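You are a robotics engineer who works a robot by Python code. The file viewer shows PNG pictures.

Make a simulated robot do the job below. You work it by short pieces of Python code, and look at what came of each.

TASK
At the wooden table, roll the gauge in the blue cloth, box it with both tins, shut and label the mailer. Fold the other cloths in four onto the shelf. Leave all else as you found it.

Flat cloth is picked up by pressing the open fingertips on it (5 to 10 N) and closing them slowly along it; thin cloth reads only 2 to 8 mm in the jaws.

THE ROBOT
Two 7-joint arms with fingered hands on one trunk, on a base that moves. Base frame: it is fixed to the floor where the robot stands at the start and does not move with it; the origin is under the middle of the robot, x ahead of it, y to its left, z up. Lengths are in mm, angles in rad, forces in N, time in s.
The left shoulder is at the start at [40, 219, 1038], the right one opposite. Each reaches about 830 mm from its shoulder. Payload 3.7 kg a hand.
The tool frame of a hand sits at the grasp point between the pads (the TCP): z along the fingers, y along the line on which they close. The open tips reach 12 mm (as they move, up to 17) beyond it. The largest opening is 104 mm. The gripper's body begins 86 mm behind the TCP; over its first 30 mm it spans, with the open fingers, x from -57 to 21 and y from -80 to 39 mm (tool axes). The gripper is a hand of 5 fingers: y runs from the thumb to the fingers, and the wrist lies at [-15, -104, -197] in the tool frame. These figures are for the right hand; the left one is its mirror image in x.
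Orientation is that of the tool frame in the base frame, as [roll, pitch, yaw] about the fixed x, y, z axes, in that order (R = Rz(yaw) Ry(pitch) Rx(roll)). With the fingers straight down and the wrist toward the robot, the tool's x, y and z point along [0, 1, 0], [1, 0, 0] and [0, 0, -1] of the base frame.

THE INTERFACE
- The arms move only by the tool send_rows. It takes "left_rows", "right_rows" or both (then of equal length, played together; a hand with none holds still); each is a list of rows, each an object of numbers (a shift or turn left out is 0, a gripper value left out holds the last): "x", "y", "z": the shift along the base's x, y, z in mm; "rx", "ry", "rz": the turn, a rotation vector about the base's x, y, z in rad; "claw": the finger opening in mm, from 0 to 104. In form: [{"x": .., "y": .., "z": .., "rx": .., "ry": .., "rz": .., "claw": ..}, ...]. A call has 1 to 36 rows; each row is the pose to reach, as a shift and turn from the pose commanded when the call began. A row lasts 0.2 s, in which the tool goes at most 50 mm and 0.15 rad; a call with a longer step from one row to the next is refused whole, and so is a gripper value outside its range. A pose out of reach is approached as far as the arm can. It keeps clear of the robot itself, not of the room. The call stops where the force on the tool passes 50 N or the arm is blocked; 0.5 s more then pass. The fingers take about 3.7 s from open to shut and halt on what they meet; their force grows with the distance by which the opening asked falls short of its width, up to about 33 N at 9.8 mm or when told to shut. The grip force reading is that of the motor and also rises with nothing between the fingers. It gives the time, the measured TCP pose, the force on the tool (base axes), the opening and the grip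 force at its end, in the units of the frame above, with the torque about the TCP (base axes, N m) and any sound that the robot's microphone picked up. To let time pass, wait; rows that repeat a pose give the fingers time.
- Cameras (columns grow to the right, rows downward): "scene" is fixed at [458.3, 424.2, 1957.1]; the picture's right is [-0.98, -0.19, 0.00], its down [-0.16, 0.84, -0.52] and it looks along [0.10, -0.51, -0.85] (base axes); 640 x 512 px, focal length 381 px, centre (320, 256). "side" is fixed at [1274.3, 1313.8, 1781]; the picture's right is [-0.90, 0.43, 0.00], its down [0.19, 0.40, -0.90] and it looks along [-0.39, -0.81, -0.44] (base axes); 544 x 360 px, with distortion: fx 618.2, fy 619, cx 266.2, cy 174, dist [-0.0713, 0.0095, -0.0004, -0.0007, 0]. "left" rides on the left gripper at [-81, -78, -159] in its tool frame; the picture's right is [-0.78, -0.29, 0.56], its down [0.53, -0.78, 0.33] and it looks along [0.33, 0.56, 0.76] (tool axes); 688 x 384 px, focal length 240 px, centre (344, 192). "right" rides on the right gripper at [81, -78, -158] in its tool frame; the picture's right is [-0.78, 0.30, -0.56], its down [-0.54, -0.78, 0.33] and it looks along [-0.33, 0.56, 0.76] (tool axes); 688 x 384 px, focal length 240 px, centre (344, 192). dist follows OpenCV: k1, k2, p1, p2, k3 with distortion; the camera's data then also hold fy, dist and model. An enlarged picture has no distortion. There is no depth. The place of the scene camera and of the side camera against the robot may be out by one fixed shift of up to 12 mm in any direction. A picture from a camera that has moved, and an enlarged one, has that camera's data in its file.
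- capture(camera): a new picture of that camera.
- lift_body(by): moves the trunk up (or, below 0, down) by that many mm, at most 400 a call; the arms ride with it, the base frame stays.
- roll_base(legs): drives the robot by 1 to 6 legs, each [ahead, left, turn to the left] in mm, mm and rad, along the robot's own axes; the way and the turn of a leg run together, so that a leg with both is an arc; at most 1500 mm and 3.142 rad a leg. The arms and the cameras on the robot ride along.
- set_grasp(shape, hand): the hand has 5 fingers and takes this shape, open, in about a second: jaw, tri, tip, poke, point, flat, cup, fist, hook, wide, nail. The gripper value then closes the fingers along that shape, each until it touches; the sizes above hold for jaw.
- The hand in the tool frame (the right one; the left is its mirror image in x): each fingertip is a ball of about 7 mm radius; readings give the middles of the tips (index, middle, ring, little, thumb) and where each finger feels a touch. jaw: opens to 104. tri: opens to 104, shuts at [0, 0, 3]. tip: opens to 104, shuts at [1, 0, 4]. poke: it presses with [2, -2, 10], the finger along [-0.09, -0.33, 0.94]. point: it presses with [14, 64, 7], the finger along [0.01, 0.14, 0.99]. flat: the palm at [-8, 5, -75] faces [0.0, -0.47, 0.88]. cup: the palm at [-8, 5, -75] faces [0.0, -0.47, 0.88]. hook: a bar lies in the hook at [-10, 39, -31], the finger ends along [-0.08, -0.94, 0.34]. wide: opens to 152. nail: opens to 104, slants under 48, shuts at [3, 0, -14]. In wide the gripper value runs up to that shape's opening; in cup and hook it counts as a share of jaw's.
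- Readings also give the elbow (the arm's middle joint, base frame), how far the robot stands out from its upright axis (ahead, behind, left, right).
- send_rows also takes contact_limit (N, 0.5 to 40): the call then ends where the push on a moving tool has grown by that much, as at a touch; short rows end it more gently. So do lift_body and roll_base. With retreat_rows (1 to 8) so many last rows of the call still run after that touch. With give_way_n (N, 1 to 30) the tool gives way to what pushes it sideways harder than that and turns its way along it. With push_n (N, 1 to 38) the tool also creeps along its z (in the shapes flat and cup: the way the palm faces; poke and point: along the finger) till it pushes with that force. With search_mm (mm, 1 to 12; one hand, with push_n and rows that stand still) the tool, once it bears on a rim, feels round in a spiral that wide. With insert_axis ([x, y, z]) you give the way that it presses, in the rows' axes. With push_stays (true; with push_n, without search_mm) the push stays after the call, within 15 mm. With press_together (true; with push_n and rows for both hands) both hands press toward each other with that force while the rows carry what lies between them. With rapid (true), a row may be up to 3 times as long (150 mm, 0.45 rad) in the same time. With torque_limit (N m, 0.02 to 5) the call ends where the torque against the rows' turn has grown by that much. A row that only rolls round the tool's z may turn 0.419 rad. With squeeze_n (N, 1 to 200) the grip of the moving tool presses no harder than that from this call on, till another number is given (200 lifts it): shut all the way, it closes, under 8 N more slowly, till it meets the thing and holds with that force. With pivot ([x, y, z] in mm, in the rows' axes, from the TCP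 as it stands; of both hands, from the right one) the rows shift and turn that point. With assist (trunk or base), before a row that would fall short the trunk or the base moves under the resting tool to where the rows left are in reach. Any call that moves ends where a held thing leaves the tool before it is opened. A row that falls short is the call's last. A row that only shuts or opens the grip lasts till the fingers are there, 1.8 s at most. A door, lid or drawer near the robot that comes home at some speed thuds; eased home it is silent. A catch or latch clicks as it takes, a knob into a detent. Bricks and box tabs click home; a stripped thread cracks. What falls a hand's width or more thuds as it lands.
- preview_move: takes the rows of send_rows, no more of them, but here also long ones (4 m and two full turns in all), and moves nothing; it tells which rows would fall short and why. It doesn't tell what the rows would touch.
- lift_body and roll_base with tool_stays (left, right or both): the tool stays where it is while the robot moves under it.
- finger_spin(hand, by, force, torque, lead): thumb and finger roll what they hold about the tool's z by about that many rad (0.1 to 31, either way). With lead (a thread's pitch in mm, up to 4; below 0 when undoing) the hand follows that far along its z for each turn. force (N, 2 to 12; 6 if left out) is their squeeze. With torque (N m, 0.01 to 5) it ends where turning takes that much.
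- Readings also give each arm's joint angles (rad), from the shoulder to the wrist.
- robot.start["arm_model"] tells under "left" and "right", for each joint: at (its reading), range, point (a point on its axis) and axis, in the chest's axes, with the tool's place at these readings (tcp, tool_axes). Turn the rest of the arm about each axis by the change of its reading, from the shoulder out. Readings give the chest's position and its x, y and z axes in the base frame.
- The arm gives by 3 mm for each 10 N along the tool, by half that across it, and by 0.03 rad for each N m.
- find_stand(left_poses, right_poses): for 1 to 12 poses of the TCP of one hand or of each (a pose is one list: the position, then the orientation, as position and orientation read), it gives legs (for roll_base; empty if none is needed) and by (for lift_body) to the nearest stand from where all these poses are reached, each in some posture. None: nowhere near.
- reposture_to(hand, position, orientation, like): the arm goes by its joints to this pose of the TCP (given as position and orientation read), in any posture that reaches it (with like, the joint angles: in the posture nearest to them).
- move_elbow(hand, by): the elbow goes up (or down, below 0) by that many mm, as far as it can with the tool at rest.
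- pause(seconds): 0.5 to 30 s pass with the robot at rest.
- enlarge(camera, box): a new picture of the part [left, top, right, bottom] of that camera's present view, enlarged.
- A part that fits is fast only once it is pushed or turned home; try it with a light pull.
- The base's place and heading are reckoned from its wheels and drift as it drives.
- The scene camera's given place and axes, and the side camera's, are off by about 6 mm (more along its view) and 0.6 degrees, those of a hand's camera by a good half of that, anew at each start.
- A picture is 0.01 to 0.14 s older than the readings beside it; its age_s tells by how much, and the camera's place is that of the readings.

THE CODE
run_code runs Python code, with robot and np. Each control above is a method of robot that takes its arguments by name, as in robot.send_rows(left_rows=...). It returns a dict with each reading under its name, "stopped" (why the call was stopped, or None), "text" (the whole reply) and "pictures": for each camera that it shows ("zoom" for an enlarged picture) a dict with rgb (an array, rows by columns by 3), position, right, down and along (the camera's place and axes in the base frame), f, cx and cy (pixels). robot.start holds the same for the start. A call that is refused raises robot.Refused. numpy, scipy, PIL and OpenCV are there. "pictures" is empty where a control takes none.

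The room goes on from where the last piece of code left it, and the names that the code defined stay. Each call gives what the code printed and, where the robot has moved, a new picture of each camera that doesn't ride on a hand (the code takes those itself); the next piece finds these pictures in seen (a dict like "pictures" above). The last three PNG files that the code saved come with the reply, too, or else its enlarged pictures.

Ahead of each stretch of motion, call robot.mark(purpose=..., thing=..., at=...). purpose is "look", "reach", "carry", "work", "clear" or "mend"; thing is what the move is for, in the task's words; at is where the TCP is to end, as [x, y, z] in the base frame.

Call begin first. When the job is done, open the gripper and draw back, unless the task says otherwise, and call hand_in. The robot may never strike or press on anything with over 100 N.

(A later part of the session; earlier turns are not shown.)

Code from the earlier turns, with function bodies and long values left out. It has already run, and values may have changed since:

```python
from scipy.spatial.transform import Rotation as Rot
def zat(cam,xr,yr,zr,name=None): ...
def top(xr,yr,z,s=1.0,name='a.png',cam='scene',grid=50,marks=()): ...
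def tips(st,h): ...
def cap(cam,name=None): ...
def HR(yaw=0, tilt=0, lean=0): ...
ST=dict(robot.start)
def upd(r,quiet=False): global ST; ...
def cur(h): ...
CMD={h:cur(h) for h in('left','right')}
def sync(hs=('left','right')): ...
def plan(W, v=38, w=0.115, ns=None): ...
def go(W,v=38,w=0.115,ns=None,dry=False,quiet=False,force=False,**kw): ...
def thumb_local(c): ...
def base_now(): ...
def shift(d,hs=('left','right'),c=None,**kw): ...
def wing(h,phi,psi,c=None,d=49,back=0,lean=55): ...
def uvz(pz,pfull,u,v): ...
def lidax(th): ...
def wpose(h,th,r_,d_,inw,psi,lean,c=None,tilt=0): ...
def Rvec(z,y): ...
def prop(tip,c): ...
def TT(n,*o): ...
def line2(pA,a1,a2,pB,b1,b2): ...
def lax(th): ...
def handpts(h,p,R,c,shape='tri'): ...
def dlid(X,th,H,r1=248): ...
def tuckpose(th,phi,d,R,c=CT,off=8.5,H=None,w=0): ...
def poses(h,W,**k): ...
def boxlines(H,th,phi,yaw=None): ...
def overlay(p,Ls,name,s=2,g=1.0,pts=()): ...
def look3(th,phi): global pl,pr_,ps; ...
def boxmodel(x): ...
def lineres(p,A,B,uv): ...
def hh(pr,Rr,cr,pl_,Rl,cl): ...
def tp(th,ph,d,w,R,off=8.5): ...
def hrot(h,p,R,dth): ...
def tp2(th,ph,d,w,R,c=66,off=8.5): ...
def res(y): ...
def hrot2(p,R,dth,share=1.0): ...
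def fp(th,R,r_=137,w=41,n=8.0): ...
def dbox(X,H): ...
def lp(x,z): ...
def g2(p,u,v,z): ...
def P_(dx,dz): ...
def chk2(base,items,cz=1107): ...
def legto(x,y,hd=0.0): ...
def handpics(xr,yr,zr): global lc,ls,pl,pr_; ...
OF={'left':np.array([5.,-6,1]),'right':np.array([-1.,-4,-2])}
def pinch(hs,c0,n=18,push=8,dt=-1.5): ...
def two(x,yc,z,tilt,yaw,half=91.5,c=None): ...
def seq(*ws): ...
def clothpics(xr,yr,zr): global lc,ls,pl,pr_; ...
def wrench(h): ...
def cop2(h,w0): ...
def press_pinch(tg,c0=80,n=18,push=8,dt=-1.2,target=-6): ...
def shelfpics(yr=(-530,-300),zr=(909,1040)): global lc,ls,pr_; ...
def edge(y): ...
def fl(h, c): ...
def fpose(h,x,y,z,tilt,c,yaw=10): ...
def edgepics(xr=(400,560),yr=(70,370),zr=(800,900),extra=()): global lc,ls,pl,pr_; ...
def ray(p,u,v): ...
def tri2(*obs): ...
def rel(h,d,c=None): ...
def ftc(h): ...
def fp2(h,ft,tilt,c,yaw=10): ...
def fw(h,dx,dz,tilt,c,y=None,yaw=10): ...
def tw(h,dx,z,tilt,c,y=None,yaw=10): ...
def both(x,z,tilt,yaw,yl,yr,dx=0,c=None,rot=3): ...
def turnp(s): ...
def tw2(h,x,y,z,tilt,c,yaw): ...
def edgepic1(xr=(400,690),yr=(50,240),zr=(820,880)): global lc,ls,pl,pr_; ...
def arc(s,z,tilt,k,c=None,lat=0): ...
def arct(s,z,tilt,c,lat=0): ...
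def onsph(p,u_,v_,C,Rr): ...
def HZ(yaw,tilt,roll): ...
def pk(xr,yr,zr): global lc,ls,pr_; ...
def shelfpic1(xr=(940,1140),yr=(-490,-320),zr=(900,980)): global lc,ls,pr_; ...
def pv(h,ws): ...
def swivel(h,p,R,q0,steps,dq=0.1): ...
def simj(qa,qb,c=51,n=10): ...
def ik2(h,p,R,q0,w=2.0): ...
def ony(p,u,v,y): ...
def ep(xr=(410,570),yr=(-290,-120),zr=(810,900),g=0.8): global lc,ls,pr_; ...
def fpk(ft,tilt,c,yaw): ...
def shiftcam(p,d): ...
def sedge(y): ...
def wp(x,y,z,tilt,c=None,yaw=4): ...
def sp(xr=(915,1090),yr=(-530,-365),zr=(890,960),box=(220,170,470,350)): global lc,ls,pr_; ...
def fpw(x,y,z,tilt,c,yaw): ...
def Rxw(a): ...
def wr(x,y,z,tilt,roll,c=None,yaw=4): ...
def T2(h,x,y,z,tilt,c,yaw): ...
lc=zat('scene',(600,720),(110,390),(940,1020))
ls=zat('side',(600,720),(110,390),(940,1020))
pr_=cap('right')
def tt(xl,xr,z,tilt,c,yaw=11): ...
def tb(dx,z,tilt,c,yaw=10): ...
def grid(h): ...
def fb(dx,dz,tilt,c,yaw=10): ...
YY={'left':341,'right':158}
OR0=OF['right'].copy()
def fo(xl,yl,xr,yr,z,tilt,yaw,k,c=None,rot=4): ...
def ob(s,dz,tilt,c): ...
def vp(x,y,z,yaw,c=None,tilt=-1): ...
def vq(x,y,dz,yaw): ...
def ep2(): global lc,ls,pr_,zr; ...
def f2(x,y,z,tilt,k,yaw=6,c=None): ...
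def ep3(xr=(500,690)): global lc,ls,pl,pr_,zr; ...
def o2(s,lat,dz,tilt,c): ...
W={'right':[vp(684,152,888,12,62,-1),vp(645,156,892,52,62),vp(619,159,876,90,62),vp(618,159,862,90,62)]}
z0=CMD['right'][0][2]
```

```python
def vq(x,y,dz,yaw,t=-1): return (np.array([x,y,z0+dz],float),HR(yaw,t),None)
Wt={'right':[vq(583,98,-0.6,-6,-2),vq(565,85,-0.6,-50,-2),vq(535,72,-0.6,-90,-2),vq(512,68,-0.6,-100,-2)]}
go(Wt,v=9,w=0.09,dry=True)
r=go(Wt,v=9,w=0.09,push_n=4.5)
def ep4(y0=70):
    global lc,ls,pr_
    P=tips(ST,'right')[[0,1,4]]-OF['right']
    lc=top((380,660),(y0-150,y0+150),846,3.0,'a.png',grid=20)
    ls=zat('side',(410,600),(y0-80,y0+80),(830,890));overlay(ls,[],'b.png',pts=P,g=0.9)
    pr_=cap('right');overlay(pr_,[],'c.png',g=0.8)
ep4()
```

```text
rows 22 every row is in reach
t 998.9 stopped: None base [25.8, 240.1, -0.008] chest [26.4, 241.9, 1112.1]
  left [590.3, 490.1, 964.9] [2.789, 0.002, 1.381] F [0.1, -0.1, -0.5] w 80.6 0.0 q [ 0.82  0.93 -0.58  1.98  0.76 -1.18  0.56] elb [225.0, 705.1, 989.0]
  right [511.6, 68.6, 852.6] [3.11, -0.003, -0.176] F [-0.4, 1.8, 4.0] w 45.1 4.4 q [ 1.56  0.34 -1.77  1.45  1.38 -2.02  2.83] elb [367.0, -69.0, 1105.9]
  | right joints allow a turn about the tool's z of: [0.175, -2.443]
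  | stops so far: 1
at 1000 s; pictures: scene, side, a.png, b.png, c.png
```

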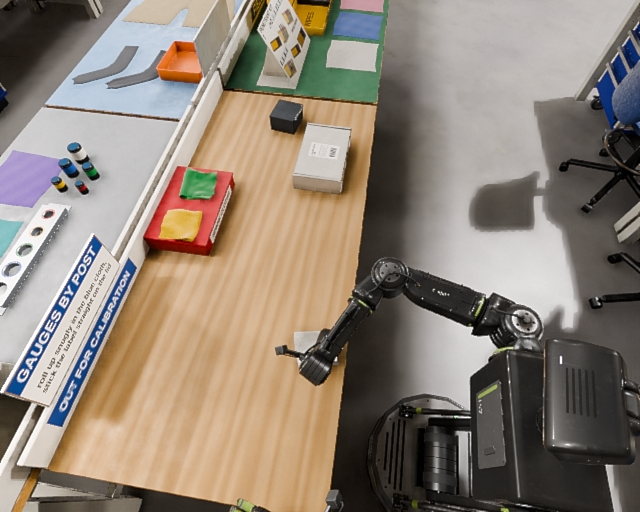

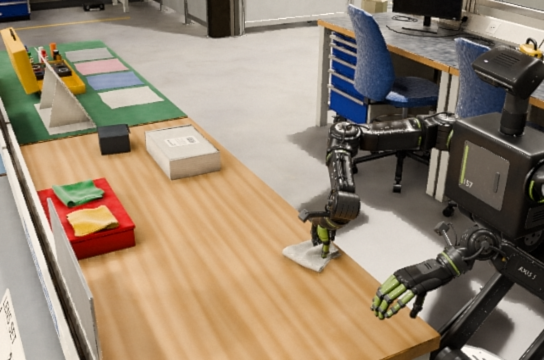

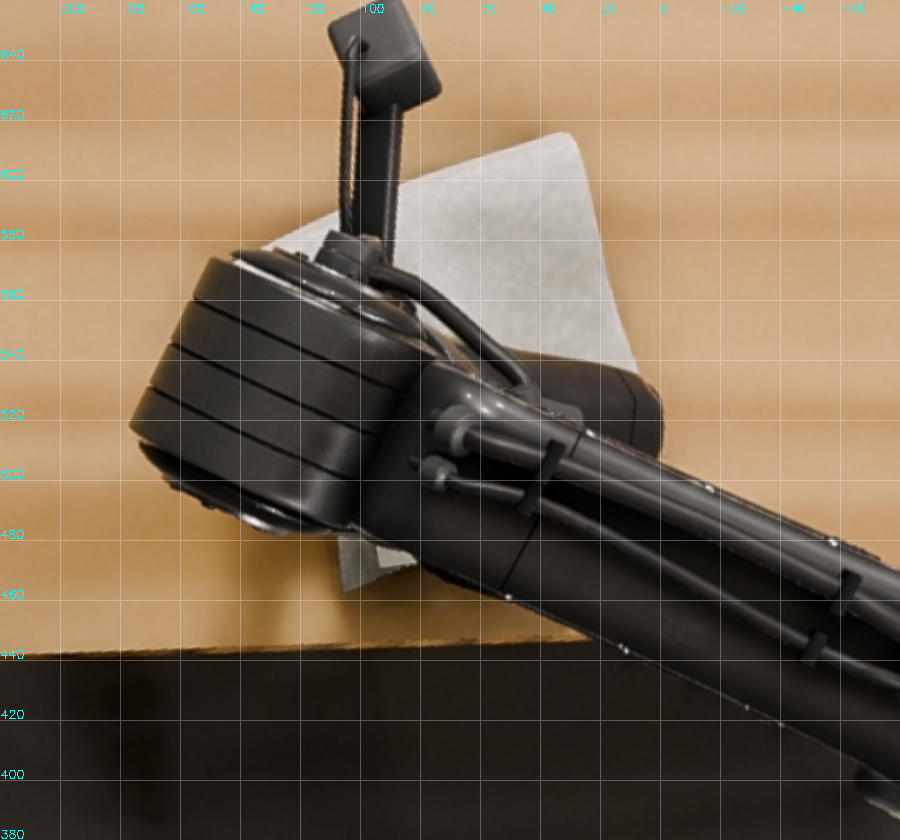

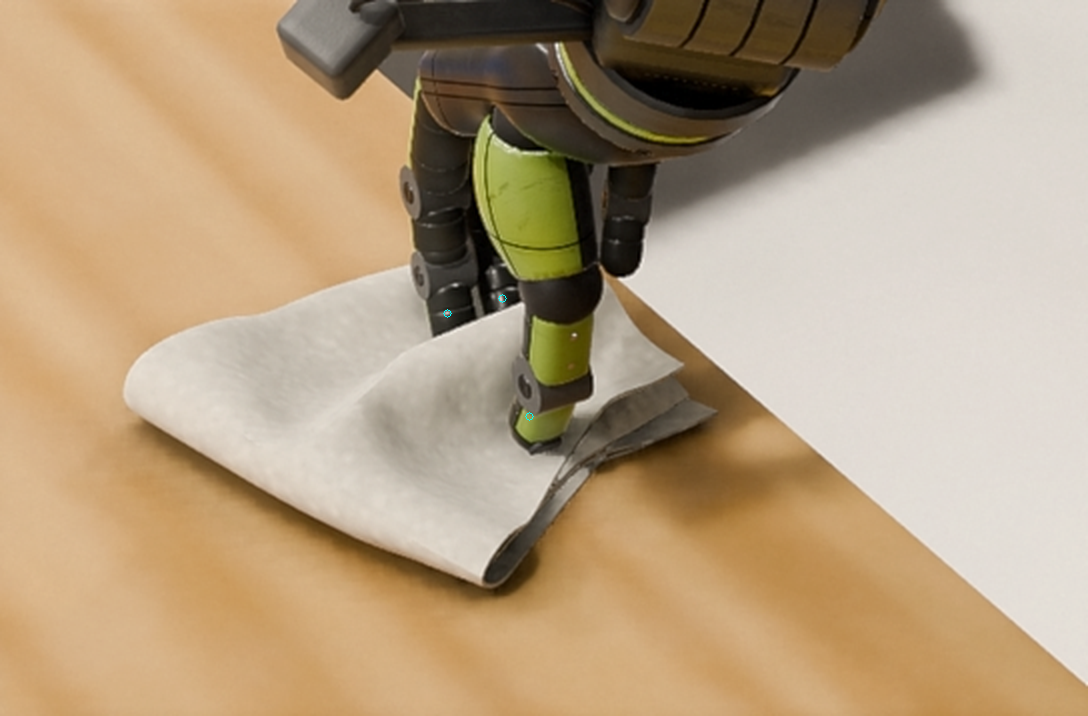

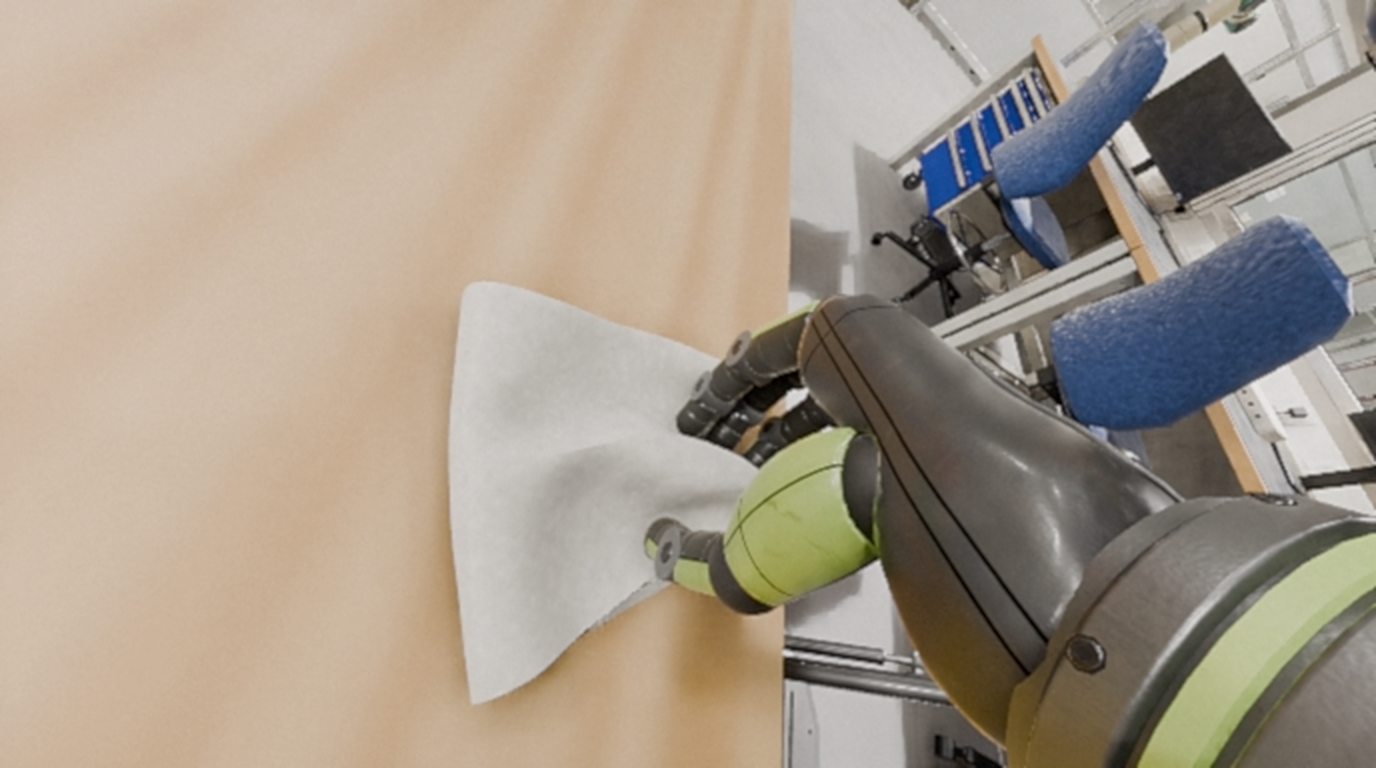

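```python
robot.mark(purpose="mend",thing="white cloth",at=[512,68,853])
r=go({'right':[rel('right',(0,0,0.6),66)]},ns=[5])
ep4()
```

```text
t 1001.9 stopped: None base [25.8, 240.1, -0.008] chest [26.6, 241.3, 1110.8]
  left [590.5, 489.8, 965.3] [2.787, 0.002, 1.382] F [0.1, 0.1, -0.6] w 80.6 0.1 q [ 0.82  0.93 -0.58  1.98  0.76 -1.18  0.56] elb [225.0, 705.1, 989.0]
  right [511.3, 67.9, 852.5] [3.107, 0.0, -0.174] F [-0.6, 1.1, 3.2] w 65.5 0.1 q [ 1.67  0.31 -1.92  1.45  1.5  -1.91  2.84] elb [368.9, -61.0, 1134.0]
  | right joints allow a turn about the tool's z of: [0.524, -2.443]
  | stops so far: 1
at 1002 s; pictures: scene, side, a.png, b.png, c.png
```

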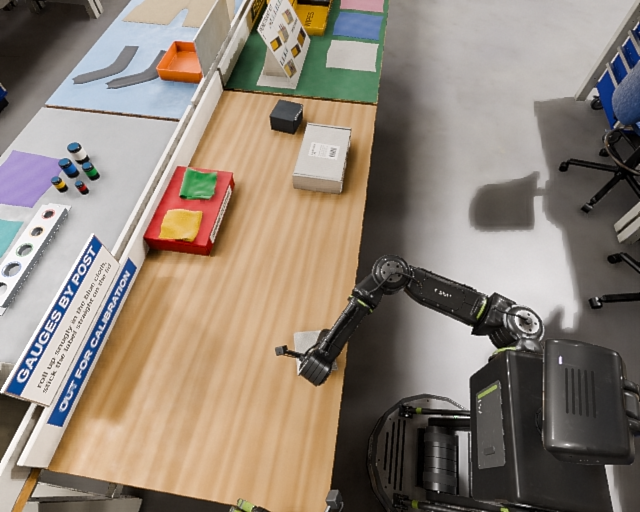

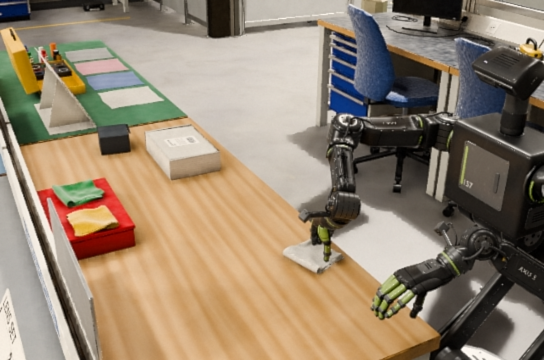

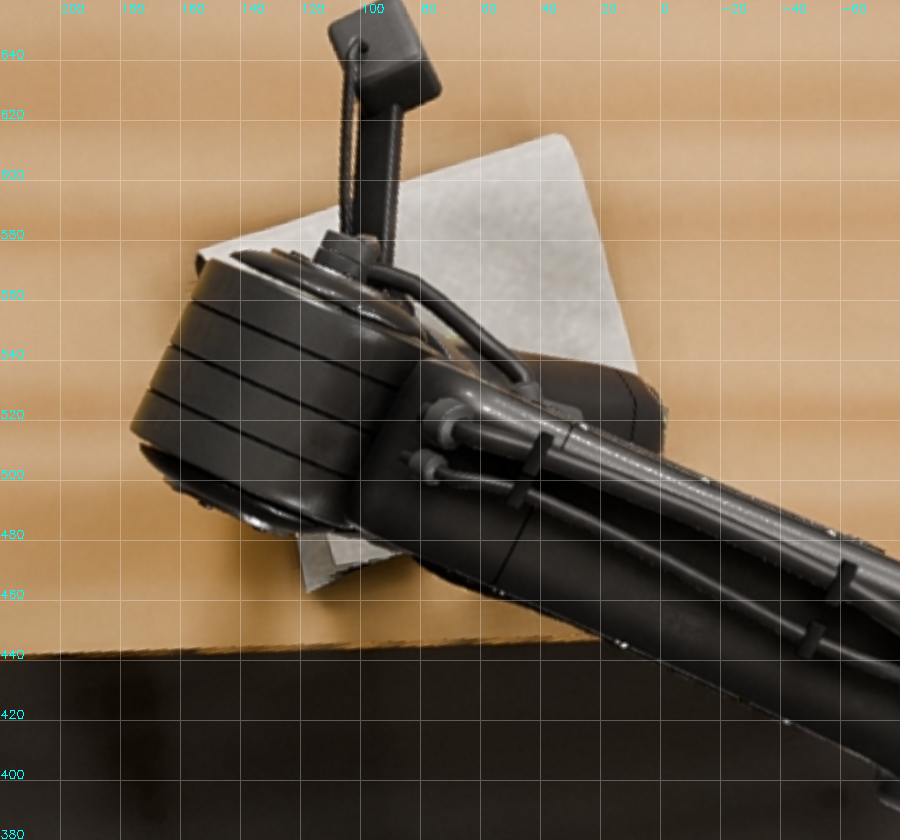

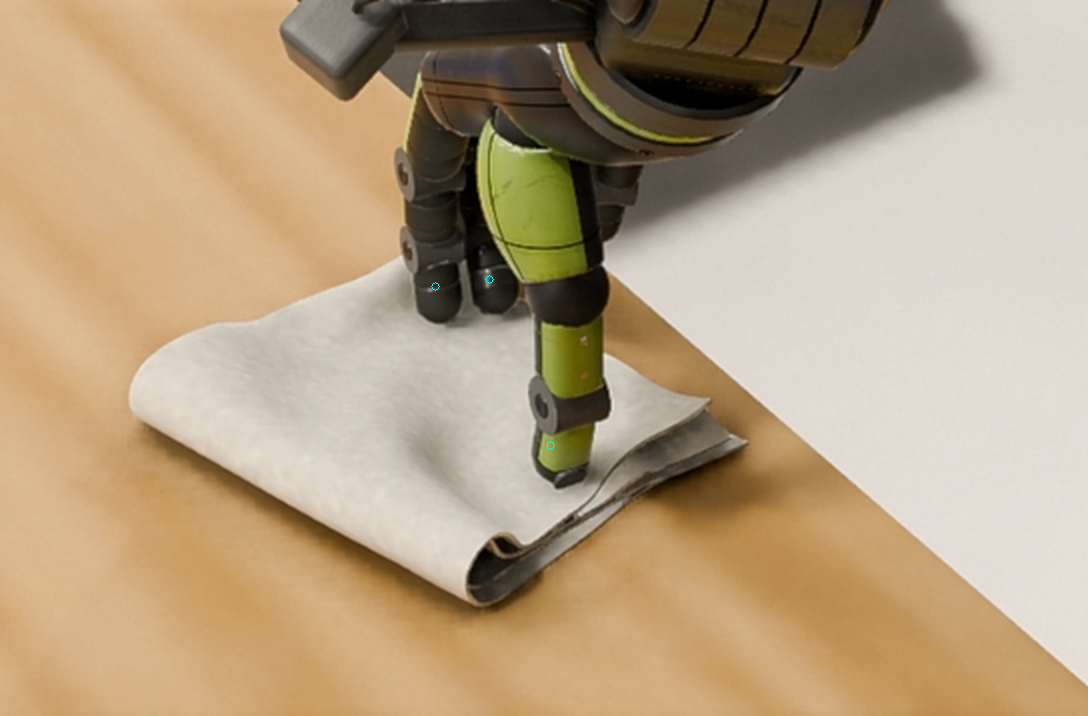

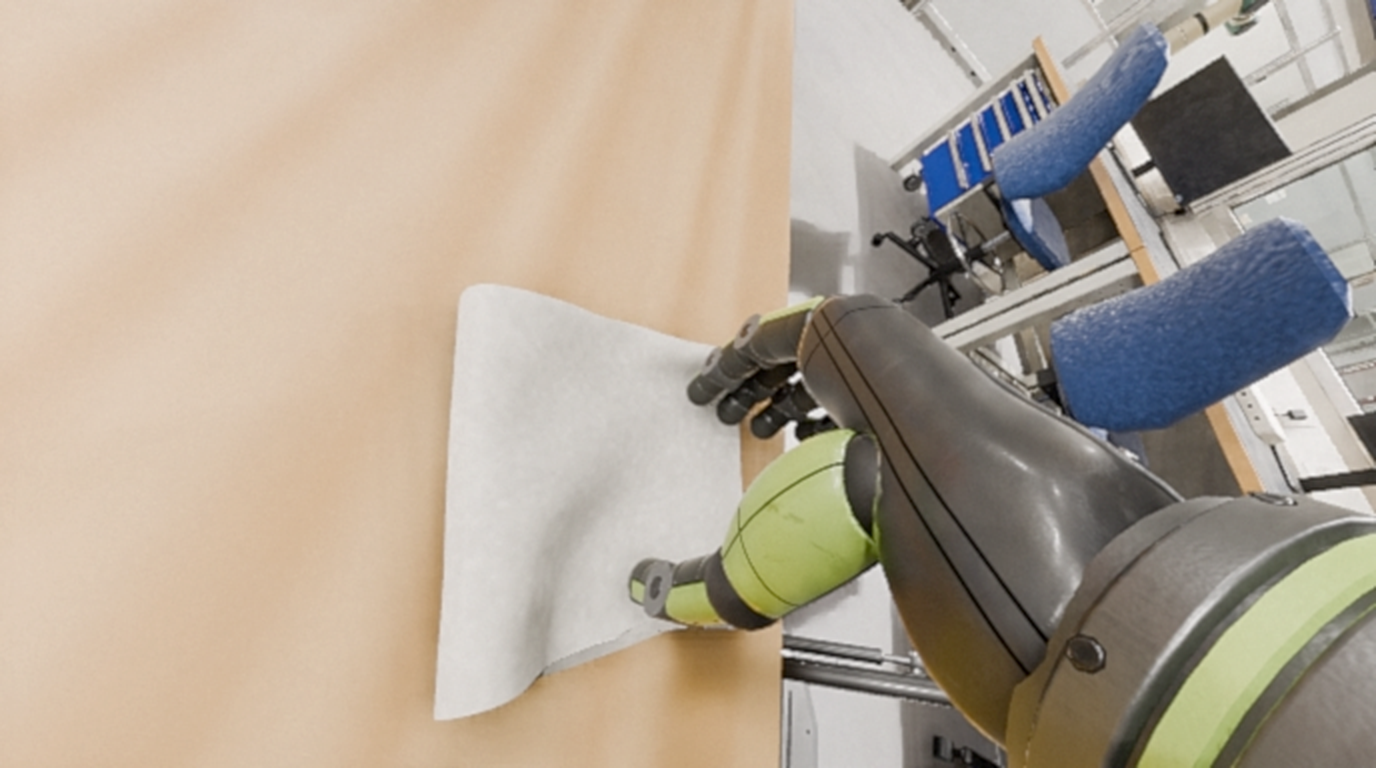

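```python
CMD['right']=(cur('right')[0]-[0,0,0.8],cur('right')[1])
p0,R0c=CMD['right']
OF['right']=OR0.copy()
W={'right':[rel('right',(0,0,24),70),(np.array([480,66,905.]),HR(-55,-6),84),(np.array([440,62,892.]),HR(-5,-24),100),fpw(503,62,884,-38,104,12)]}
go(W,v=[12,26,26,22],w=0.13,dry=True)
robot.mark(purpose="reach",thing="white cloth",at=[float(v) for v in W['right'][-1][0]])
r=go(W,v=[12,26,26,22],w=0.13);sync(['right'])
ep4()
```

```text
rows 22 right hand would fall short: row 18, 19, 20 (row 18: joint 4 at its end (1 is at the shoulder); short by 3.0 mm and 0.105 rad; another posture of the arm reaches the last pose; with assist the robot looks for a place from which the rows are in reach)
right fingertips at the last pose, as now bent (base frame): [[481.0, 72.0, 869.0], [484.0, 56.0, 869.0], [486.0, 39.0, 873.0], [484.0, 23.0, 884.0], [418.0, 53.0, 819.0]]
rows 22 right hand would fall short: row 18, 19, 20 (row 18: joint 4 at its end (1 is at the shoulder); short by 3.0 mm and 0.105 rad; another posture of the arm reaches the last pose; with assist the robot looks for a place from which the rows are in reach)
right fingertips at the last pose, as now bent (base frame): [[481.0, 72.0, 869.0], [484.0, 56.0, 869.0], [486.0, 39.0, 873.0], [484.0, 23.0, 884.0], [418.0, 53.0, 819.0]]
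Traceback (most recent call last):
  File "code436", line 7, in <module>
    r=go(W,v=[12,26,26,22],w=0.13);sync(['right'])
  File "code29", line 45, in go
    if not force: raise RuntimeError('not in reach')
                  ^^^^^^^^^^^^^^^^^^^^^^^^^^^^^^^^^^
RuntimeError: not in reach
at 1002 s; pictures: scene, side
```

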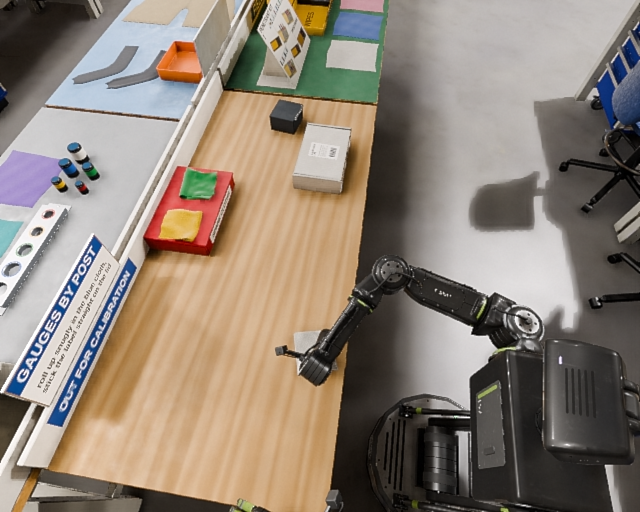

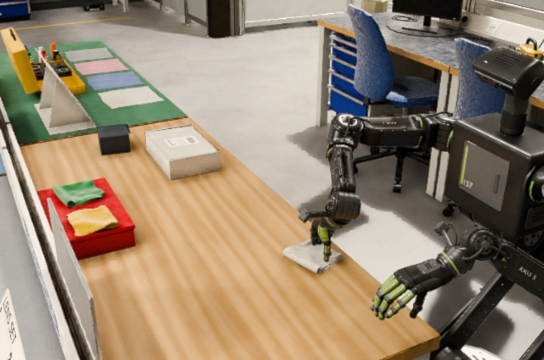

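```python
b=base_now();SH=np.array([b[0]+40,b[1]-219,1107.])
def wd(p,R): w=np.array(p)+R@np.array([-15,-104,-197.]);return w.round(),round(float(np.linalg.norm(w-SH)))
print([j['range'] for j in robot.start['arm_model']['right']['joints']] if 'joints' in robot.start['arm_model']['right'] else robot.start['arm_model']['right'].keys())
for w in W['right']: print(wd(w[0],w[1]))
YY['right']=70
print('slide end',wd(*fpw(460,70,851,-44,104,0)[:2]),wd(*fpw(460,70,851,-44,70,0)[:2]),wd(*fpw(460,110,851,-44,104,0)[:2]))
print('under',wd(*tw('right',-12,808,-54,62,None,0)[:2]),'pinch',wd(*tw('right',-1,852,-50,0,None,0)[:2]))
print('prev pinch',wd(np.array([439.8,156.4,856.5]),HR(8,-50)),'prev drag',wd(np.array([476.6,159,868]),HR(13,-36)))
```

```text
dict_keys(['at', 'range', 'point', 'axis', 'slides', 'tcp', 'tool_axes'])
(array([ 516.,  180., 1069.]), 479)
(array([ 397.,  159., 1090.]), 359)
(array([ 264.,   62., 1030.]), 217)
(array([253.,   2., 939.]), 253)
slide end (array([197.,  62., 879.]), 266) (array([210.,  62., 891.]), 263) (array([197., 102., 879.]), 275)
under (array([230.,  53., 870.]), 290) pinch (array([226.,  52., 904.]), 260)
prev pinch (array([226., 111., 903.]), 274) prev drag (array([285.,  99., 966.]), 272)
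at 1002 s; pictures: none, as the robot has not moved
```

```python
print(robot.start['arm_model']['right']['range'])
W={'right':[rel('right',(0,0,24),70),(np.array([490,72,892.]),HR(-58,-6),84),(np.array([463,76,880.]),HR(-14,-23),100),fpw(505,68,884,-38,104,10)]}
for w in W['right']: print(wd(w[0],w[1]),(w[0]+w[1]@thumb_local(w[2])).round())
ok=go(W,v=[12,26,26,22],w=0.13,dry=True)
out=plan(W,[12,26,26,22],0.13)['right']
for z in out:
    R=Rot.from_rotvec(z[3:6]).as_matrix()@CMD['right'][1];p=CMD['right'][0]+z[:3];print((p+R@thumb_local(z[6])-OF['right']).round(),(p+R@fl('right',z[6])-OF['right']).round())
```

```text
[[-1.15192, 2.96706], [-0.40143, 2.56563], [-2.56563, 2.56563], [0.03491, 2.51327], [-2.86234, 2.86234], [-2.00713, 2.00713], [-3.00197, 3.00197]]
(array([ 516.,  180., 1069.]), 479) [519. 110. 871.]
(array([ 412.,  169., 1077.]), 377) [464. 114. 884.]
(array([ 292.,  103., 1021.]), 255) [413.  89. 855.]
(array([253.,  16., 939.]), 252) [406.  59. 808.]
rows 20 every row is in reach
[524. 104. 863.] [508.  23. 865.]
[525. 105. 874.] [508.  22. 877.]
[523. 106. 878.] [508.  21. 881.]
[518. 108. 881.] [509.  20. 884.]
[510. 110. 884.] [511.  19. 888.]
[500. 111. 886.] [513.  19. 891.]
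[490. 111. 887.] [516.  20. 893.]
[479. 110. 887.] [518.  22. 895.]
[470. 109. 887.] [520.  24. 897.]
[462. 107. 886.] [522.  27. 898.]
[453. 105. 883.] [523.  30. 898.]
[445. 102. 879.] [524.  35. 899.]
[437.  98. 874.] [524.  40. 900.]
[430.  94. 869.] [523.  45. 901.]
[424.  89. 864.] [522.  50. 902.]
[419.  84. 858.] [521.  56. 902.]
[415.  77. 848.] [518.  61. 900.]
[413.  68. 834.] [513.  64. 894.]
[412.  59. 820.] [508.  67. 888.]
[412.  54. 811.] [505.  68. 884.]
at 1002 s; pictures: scene, side
```

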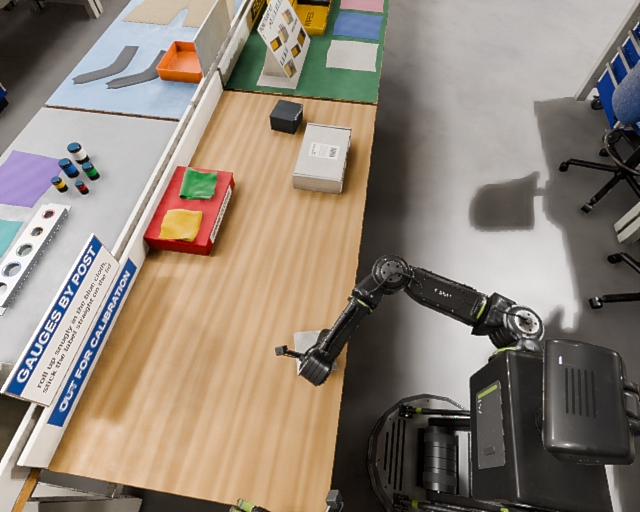

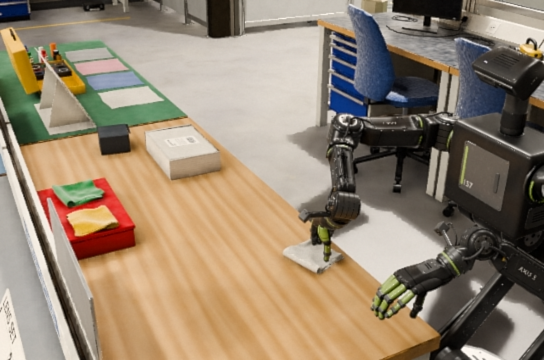

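```python
robot.mark(purpose="reach",thing="white cloth",at=[float(v) for v in W['right'][-1][0]])
r=go(W,v=[12,26,26,22],w=0.13);sync(['right'])
ep4()
```

```text
t 1006.5 stopped: None base [25.8, 240.1, -0.008] chest [26.1, 240.4, 1111.7]
  left [590.4, 489.2, 964.7] [2.789, 0.0, 1.382] F [0.2, 0.0, -0.8] w 80.6 0.1 q [ 0.82  0.93 -0.58  1.97  0.76 -1.17  0.56] elb [225.0, 705.1, 989.0]
  right [450.6, 66.0, 847.1] [2.479, 0.007, 1.747] F [0.1, 0.7, -0.4] w 96.3 0.1 q [ 1.6   0.93 -2.46  2.41 -0.52 -1.37  2.08] elb [259.9, -228.1, 1103.0]
  | right joints allow a turn about the tool's z of: [0.873, -1.222]
  | stops so far: 1
at 1007 s; pictures: scene, side, a.png, b.png, c.png
```

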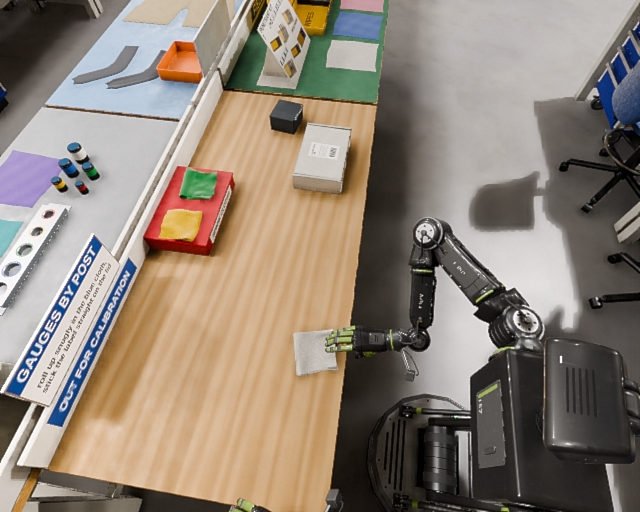

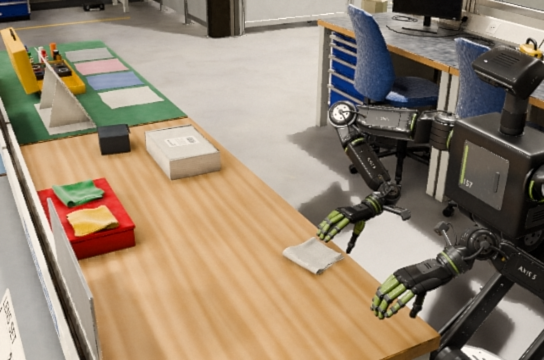

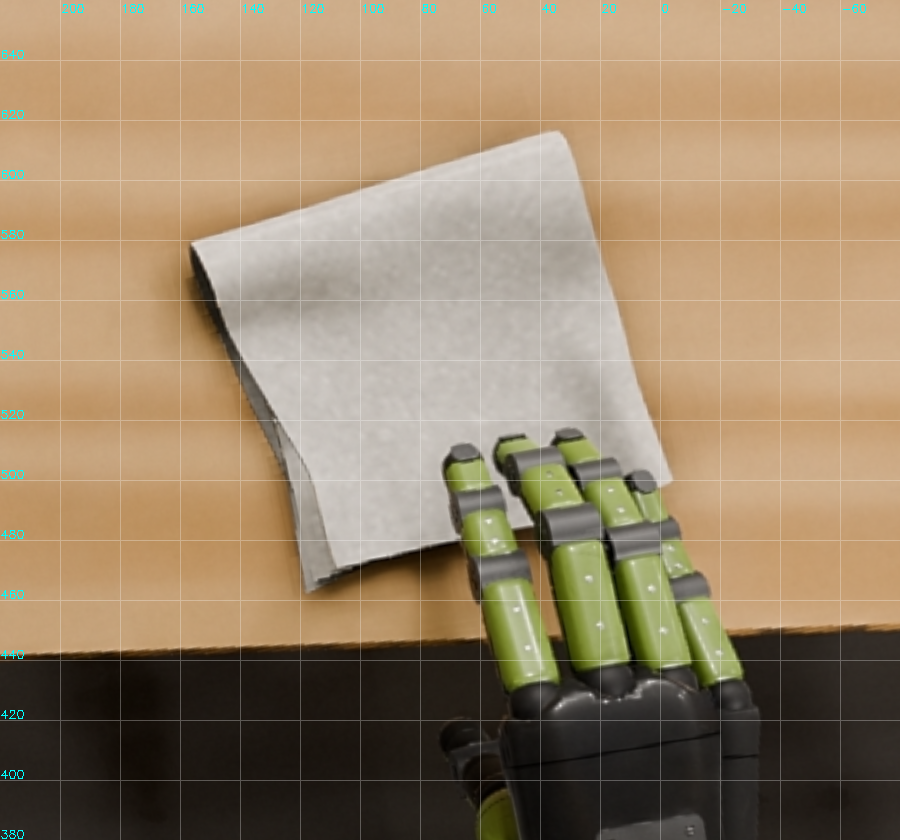

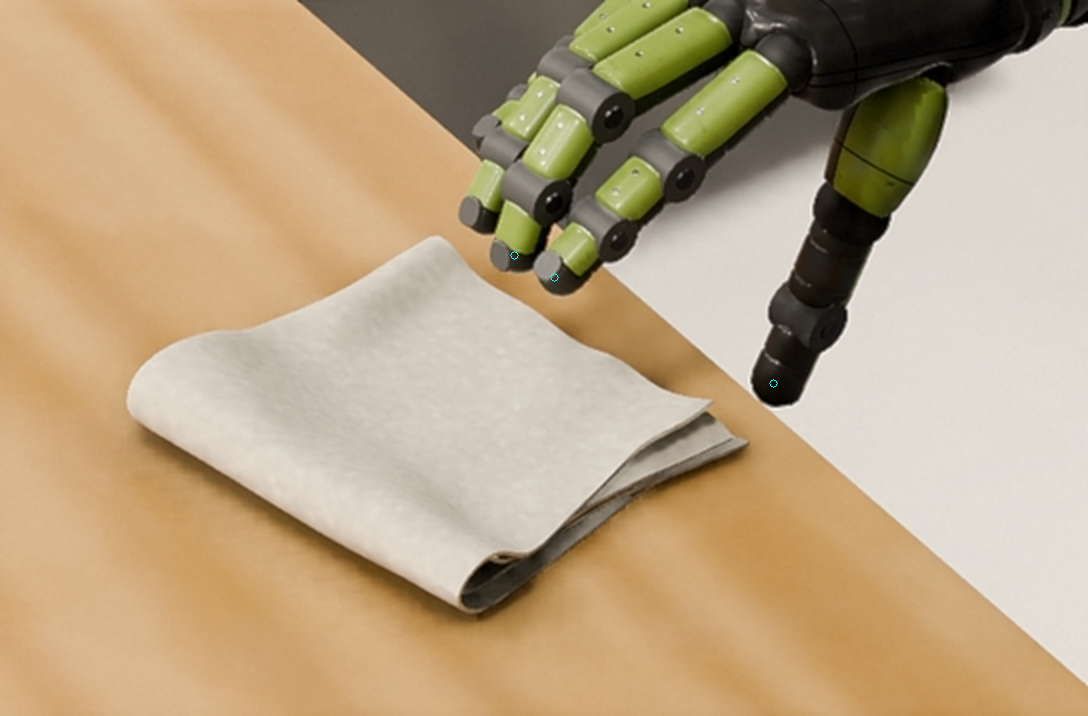

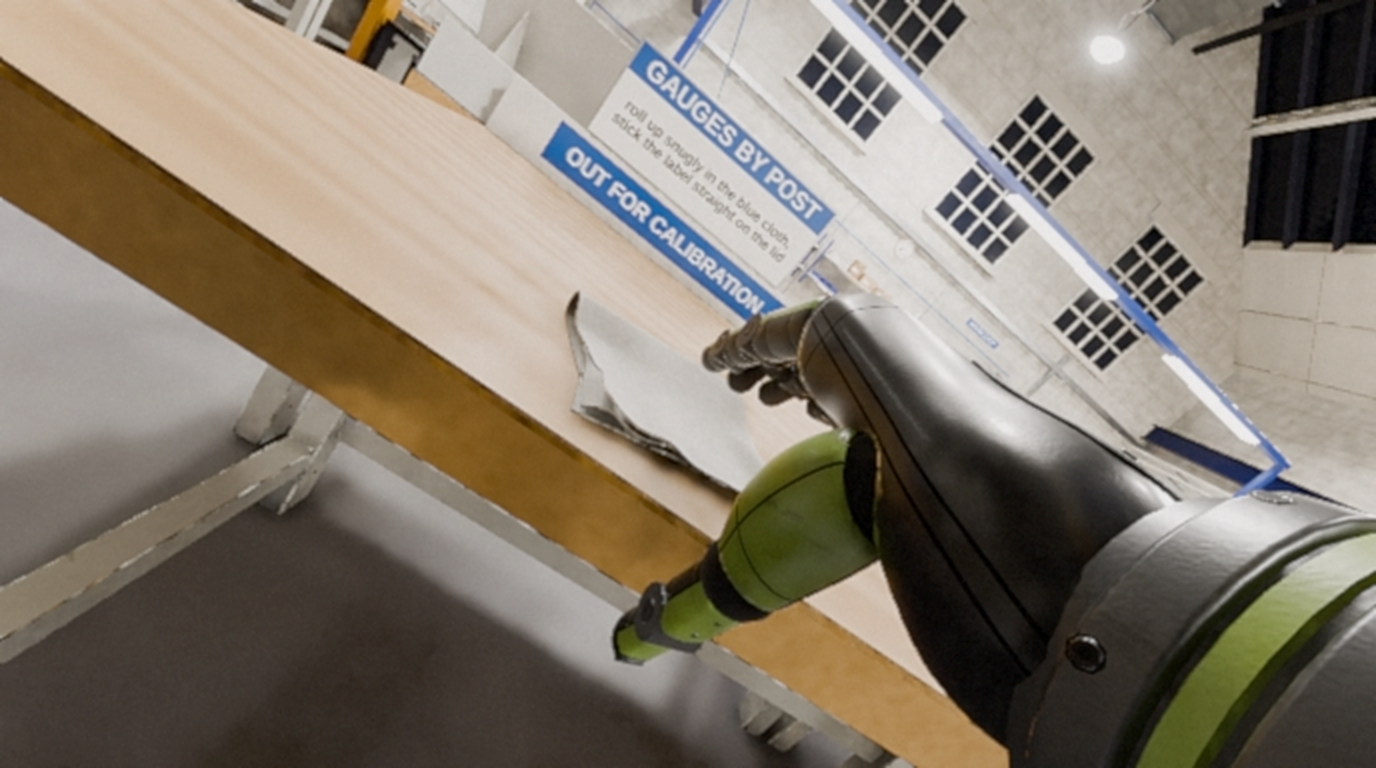

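```python
r=go({'right':[fpw(519,63,866,-39,104,14),fpw(522,62,858,-39,104,14)]},v=[14,8],quiet=True)
r=go({'right':[fpw(522,62,848,-39,104,14)]},v=2,contact_limit=2.2)
print(tips(ST,'right')-OF['right'])
```

```text
t 1012.7 stopped: None base [25.8, 240.1, -0.008] chest [25.8, 240.2, 1112.4]
  left [590.3, 489.1, 965.5] [2.789, 0.0, 1.382] F [0.2, 0.0, -0.6] w 80.6 0.0 q [ 0.82  0.93 -0.58  1.97  0.76 -1.17  0.56] elb [225.1, 705.0, 989.9]
  right [468.5, 58.6, 811.0] [2.461, -0.003, 1.814] F [0.0, 1.1, 0.3] w 96.3 0.1 q [ 1.28  1.06 -2.16  2.25 -0.68 -1.11  2.03] elb [218.9, -249.1, 1054.0]
  | right joints allow a turn about the tool's z of: [1.571, -5.236]
  | stops so far: 1
[[519.14  70.84 848.5 ]
 [524.05  55.47 847.77]
 [525.45  38.19 850.85]
 [513.97  20.99 861.59]
 [431.08  43.34 775.33]]
at 1013 s; pictures: scene, side
```

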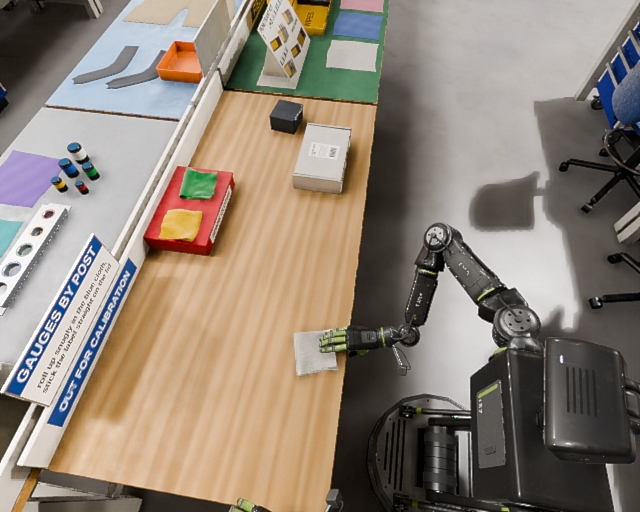

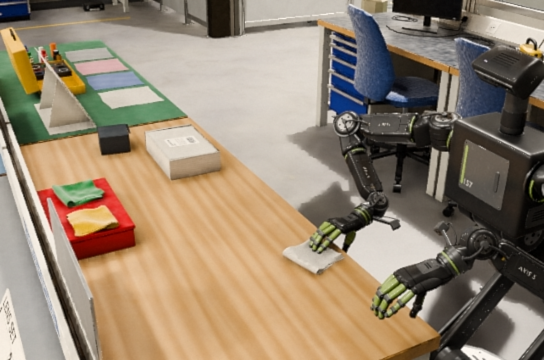

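```python
r=go({'right':[fpw(522,62,842,-39,104,14)]},v=2,contact_limit=2.2)
print(tips(ST,'right')-OF['right'])
ep4()
```

```text
t 1015.9 stopped: stopped in row 3 (right hand): the force on the tool changed by as much as was asked; the commanded pose now lies on the row's line, as far along as the tool got base [25.8, 240.1, -0.008] chest [25.5, 240.3, 1112.3]
  left [590.4, 489.2, 965.2] [2.789, 0.0, 1.382] F [0.1, 0.1, -0.5] w 80.6 0.0 q [ 0.82  0.93 -0.58  1.97  0.76 -1.17  0.56] elb [224.8, 705.0, 989.0]
  right [467.9, 58.9, 809.1] [2.457, -0.003, 1.814] F [-0.4, 0.5, 2.1] w 99.1 0.2 q [ 1.27  1.06 -2.16  2.24 -0.7  -1.11  2.03] elb [219.0, -249.2, 1052.0]
  | right joints allow a turn about the tool's z of: [1.571, -5.236]
  | stops so far: 1
  | stopped in row 3 (right hand): the force on the tool changed by as much as was asked; the commanded pose now lies on the row's line, as far along as the tool got
[[518.4   71.1  846.79]
 [523.89  54.85 847.37]
 [524.71  38.45 849.14]
 [513.18  21.24 859.81]
 [430.49  43.44 772.07]]
at 1016 s; pictures: scene, side, a.png, b.png, c.png
```

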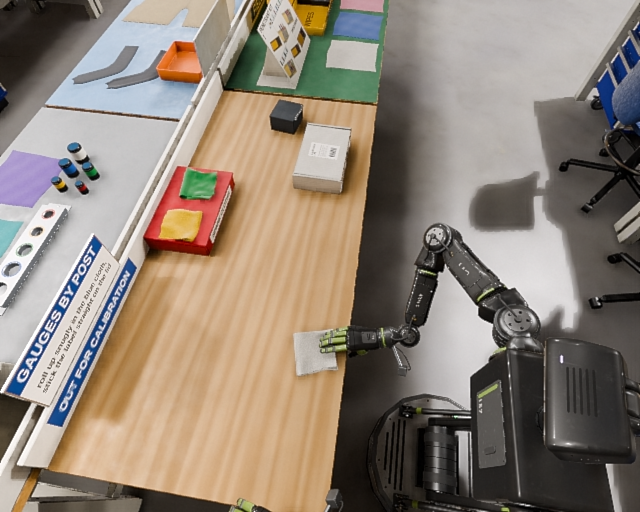

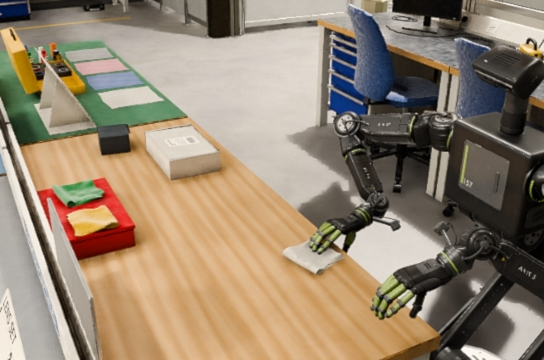

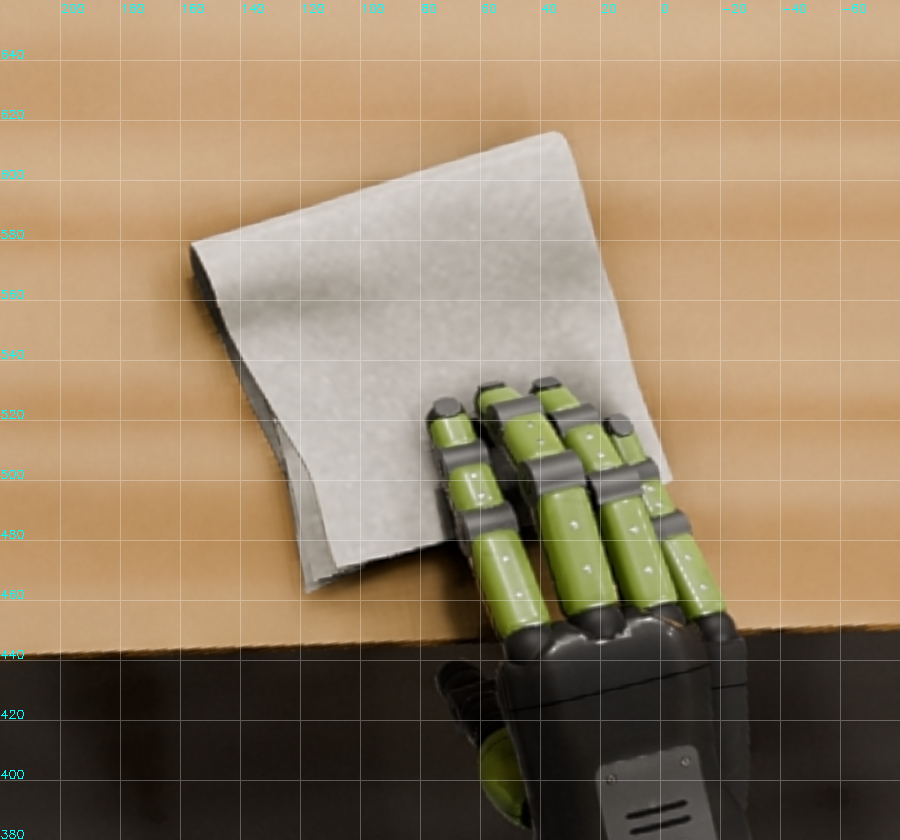

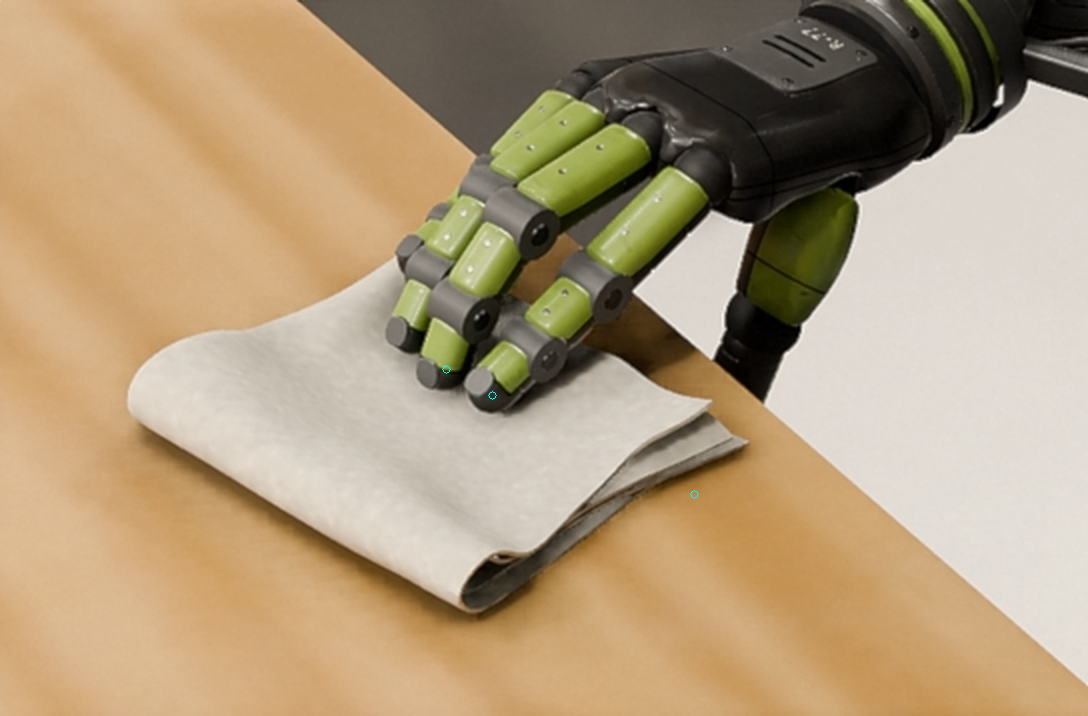

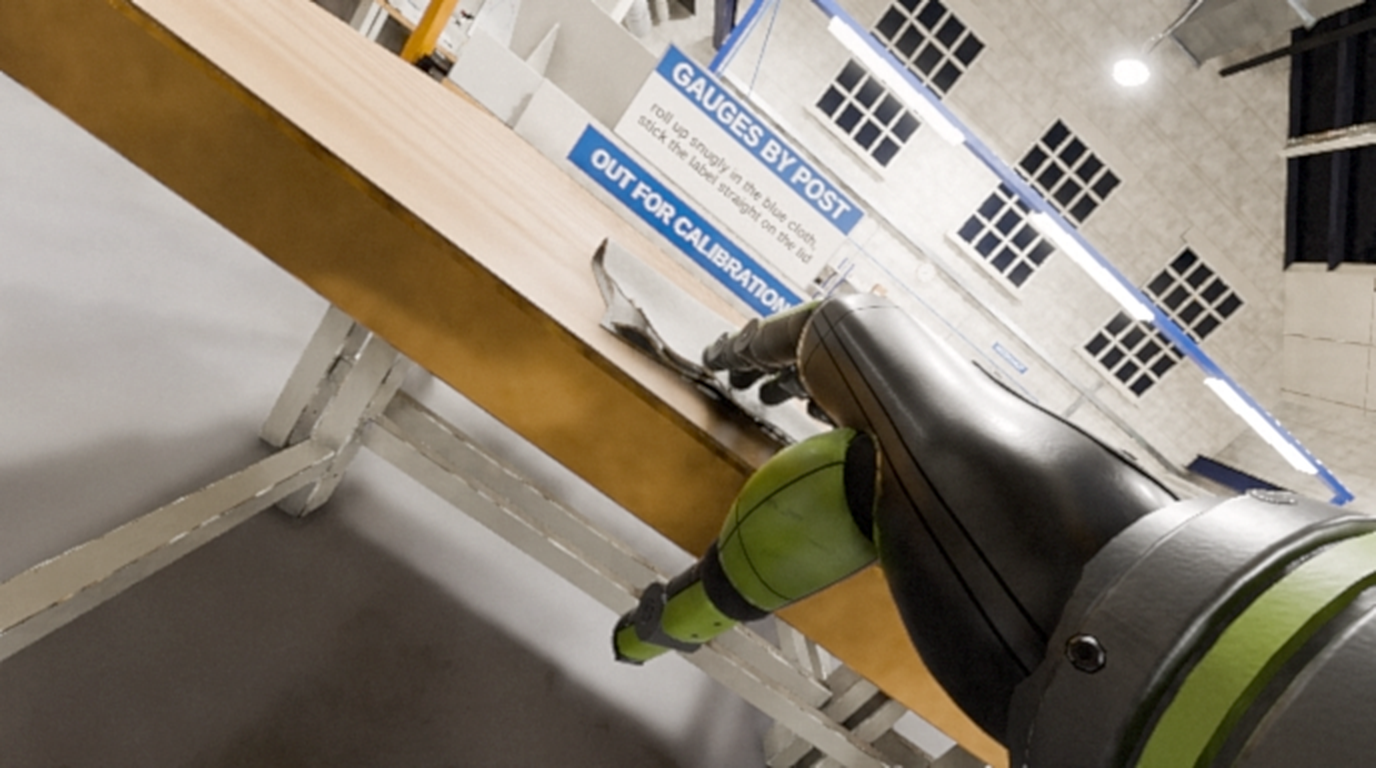

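```python
ft=CMD['right'][0]+CMD['right'][1]@fl('right',104)-OF['right'];print(ft)
robot.mark(purpose="work",thing="white cloth",at=[405,65,807])
W={'right':[fpw(ft[0]-5,63,ft[2]-1.3,-39,104,13),fpw(460,66,ft[2]-1.3,-40,104,1)]}
r=go(W,v=[4,9])
print(tips(ST,'right')-OF['right'])
ep4()
```

```text
[521.19  63.45 846.82]
t 1018.2 stopped: None base [25.8, 240.1, -0.008] chest [25.4, 240.7, 1112.7]
  left [590.2, 489.5, 965.1] [2.789, 0.002, 1.382] F [0.1, -0.1, -0.6] w 80.6 0.0 q [ 0.82  0.93 -0.58  1.97  0.76 -1.17  0.56] elb [225.1, 705.0, 990.1]
  right [408.0, 72.5, 810.9] [2.431, -0.004, 1.585] F [1.6, 0.3, 8.1] w 96.0 0.0 q [ 1.06  0.89 -2.13  2.39 -0.71 -1.66  1.92] elb [240.0, -217.0, 999.9]
  | right joints allow a turn about the tool's z of: [1.92, -1.571]
  | stops so far: 1
[[457.95  74.39 847.99]
 [461.17  56.83 848.76]
 [458.88  40.88 852.08]
 [443.48  26.72 862.34]
 [371.22  67.65 773.92]]
at 1019 s; pictures: scene, side, a.png, b.png, c.png
```

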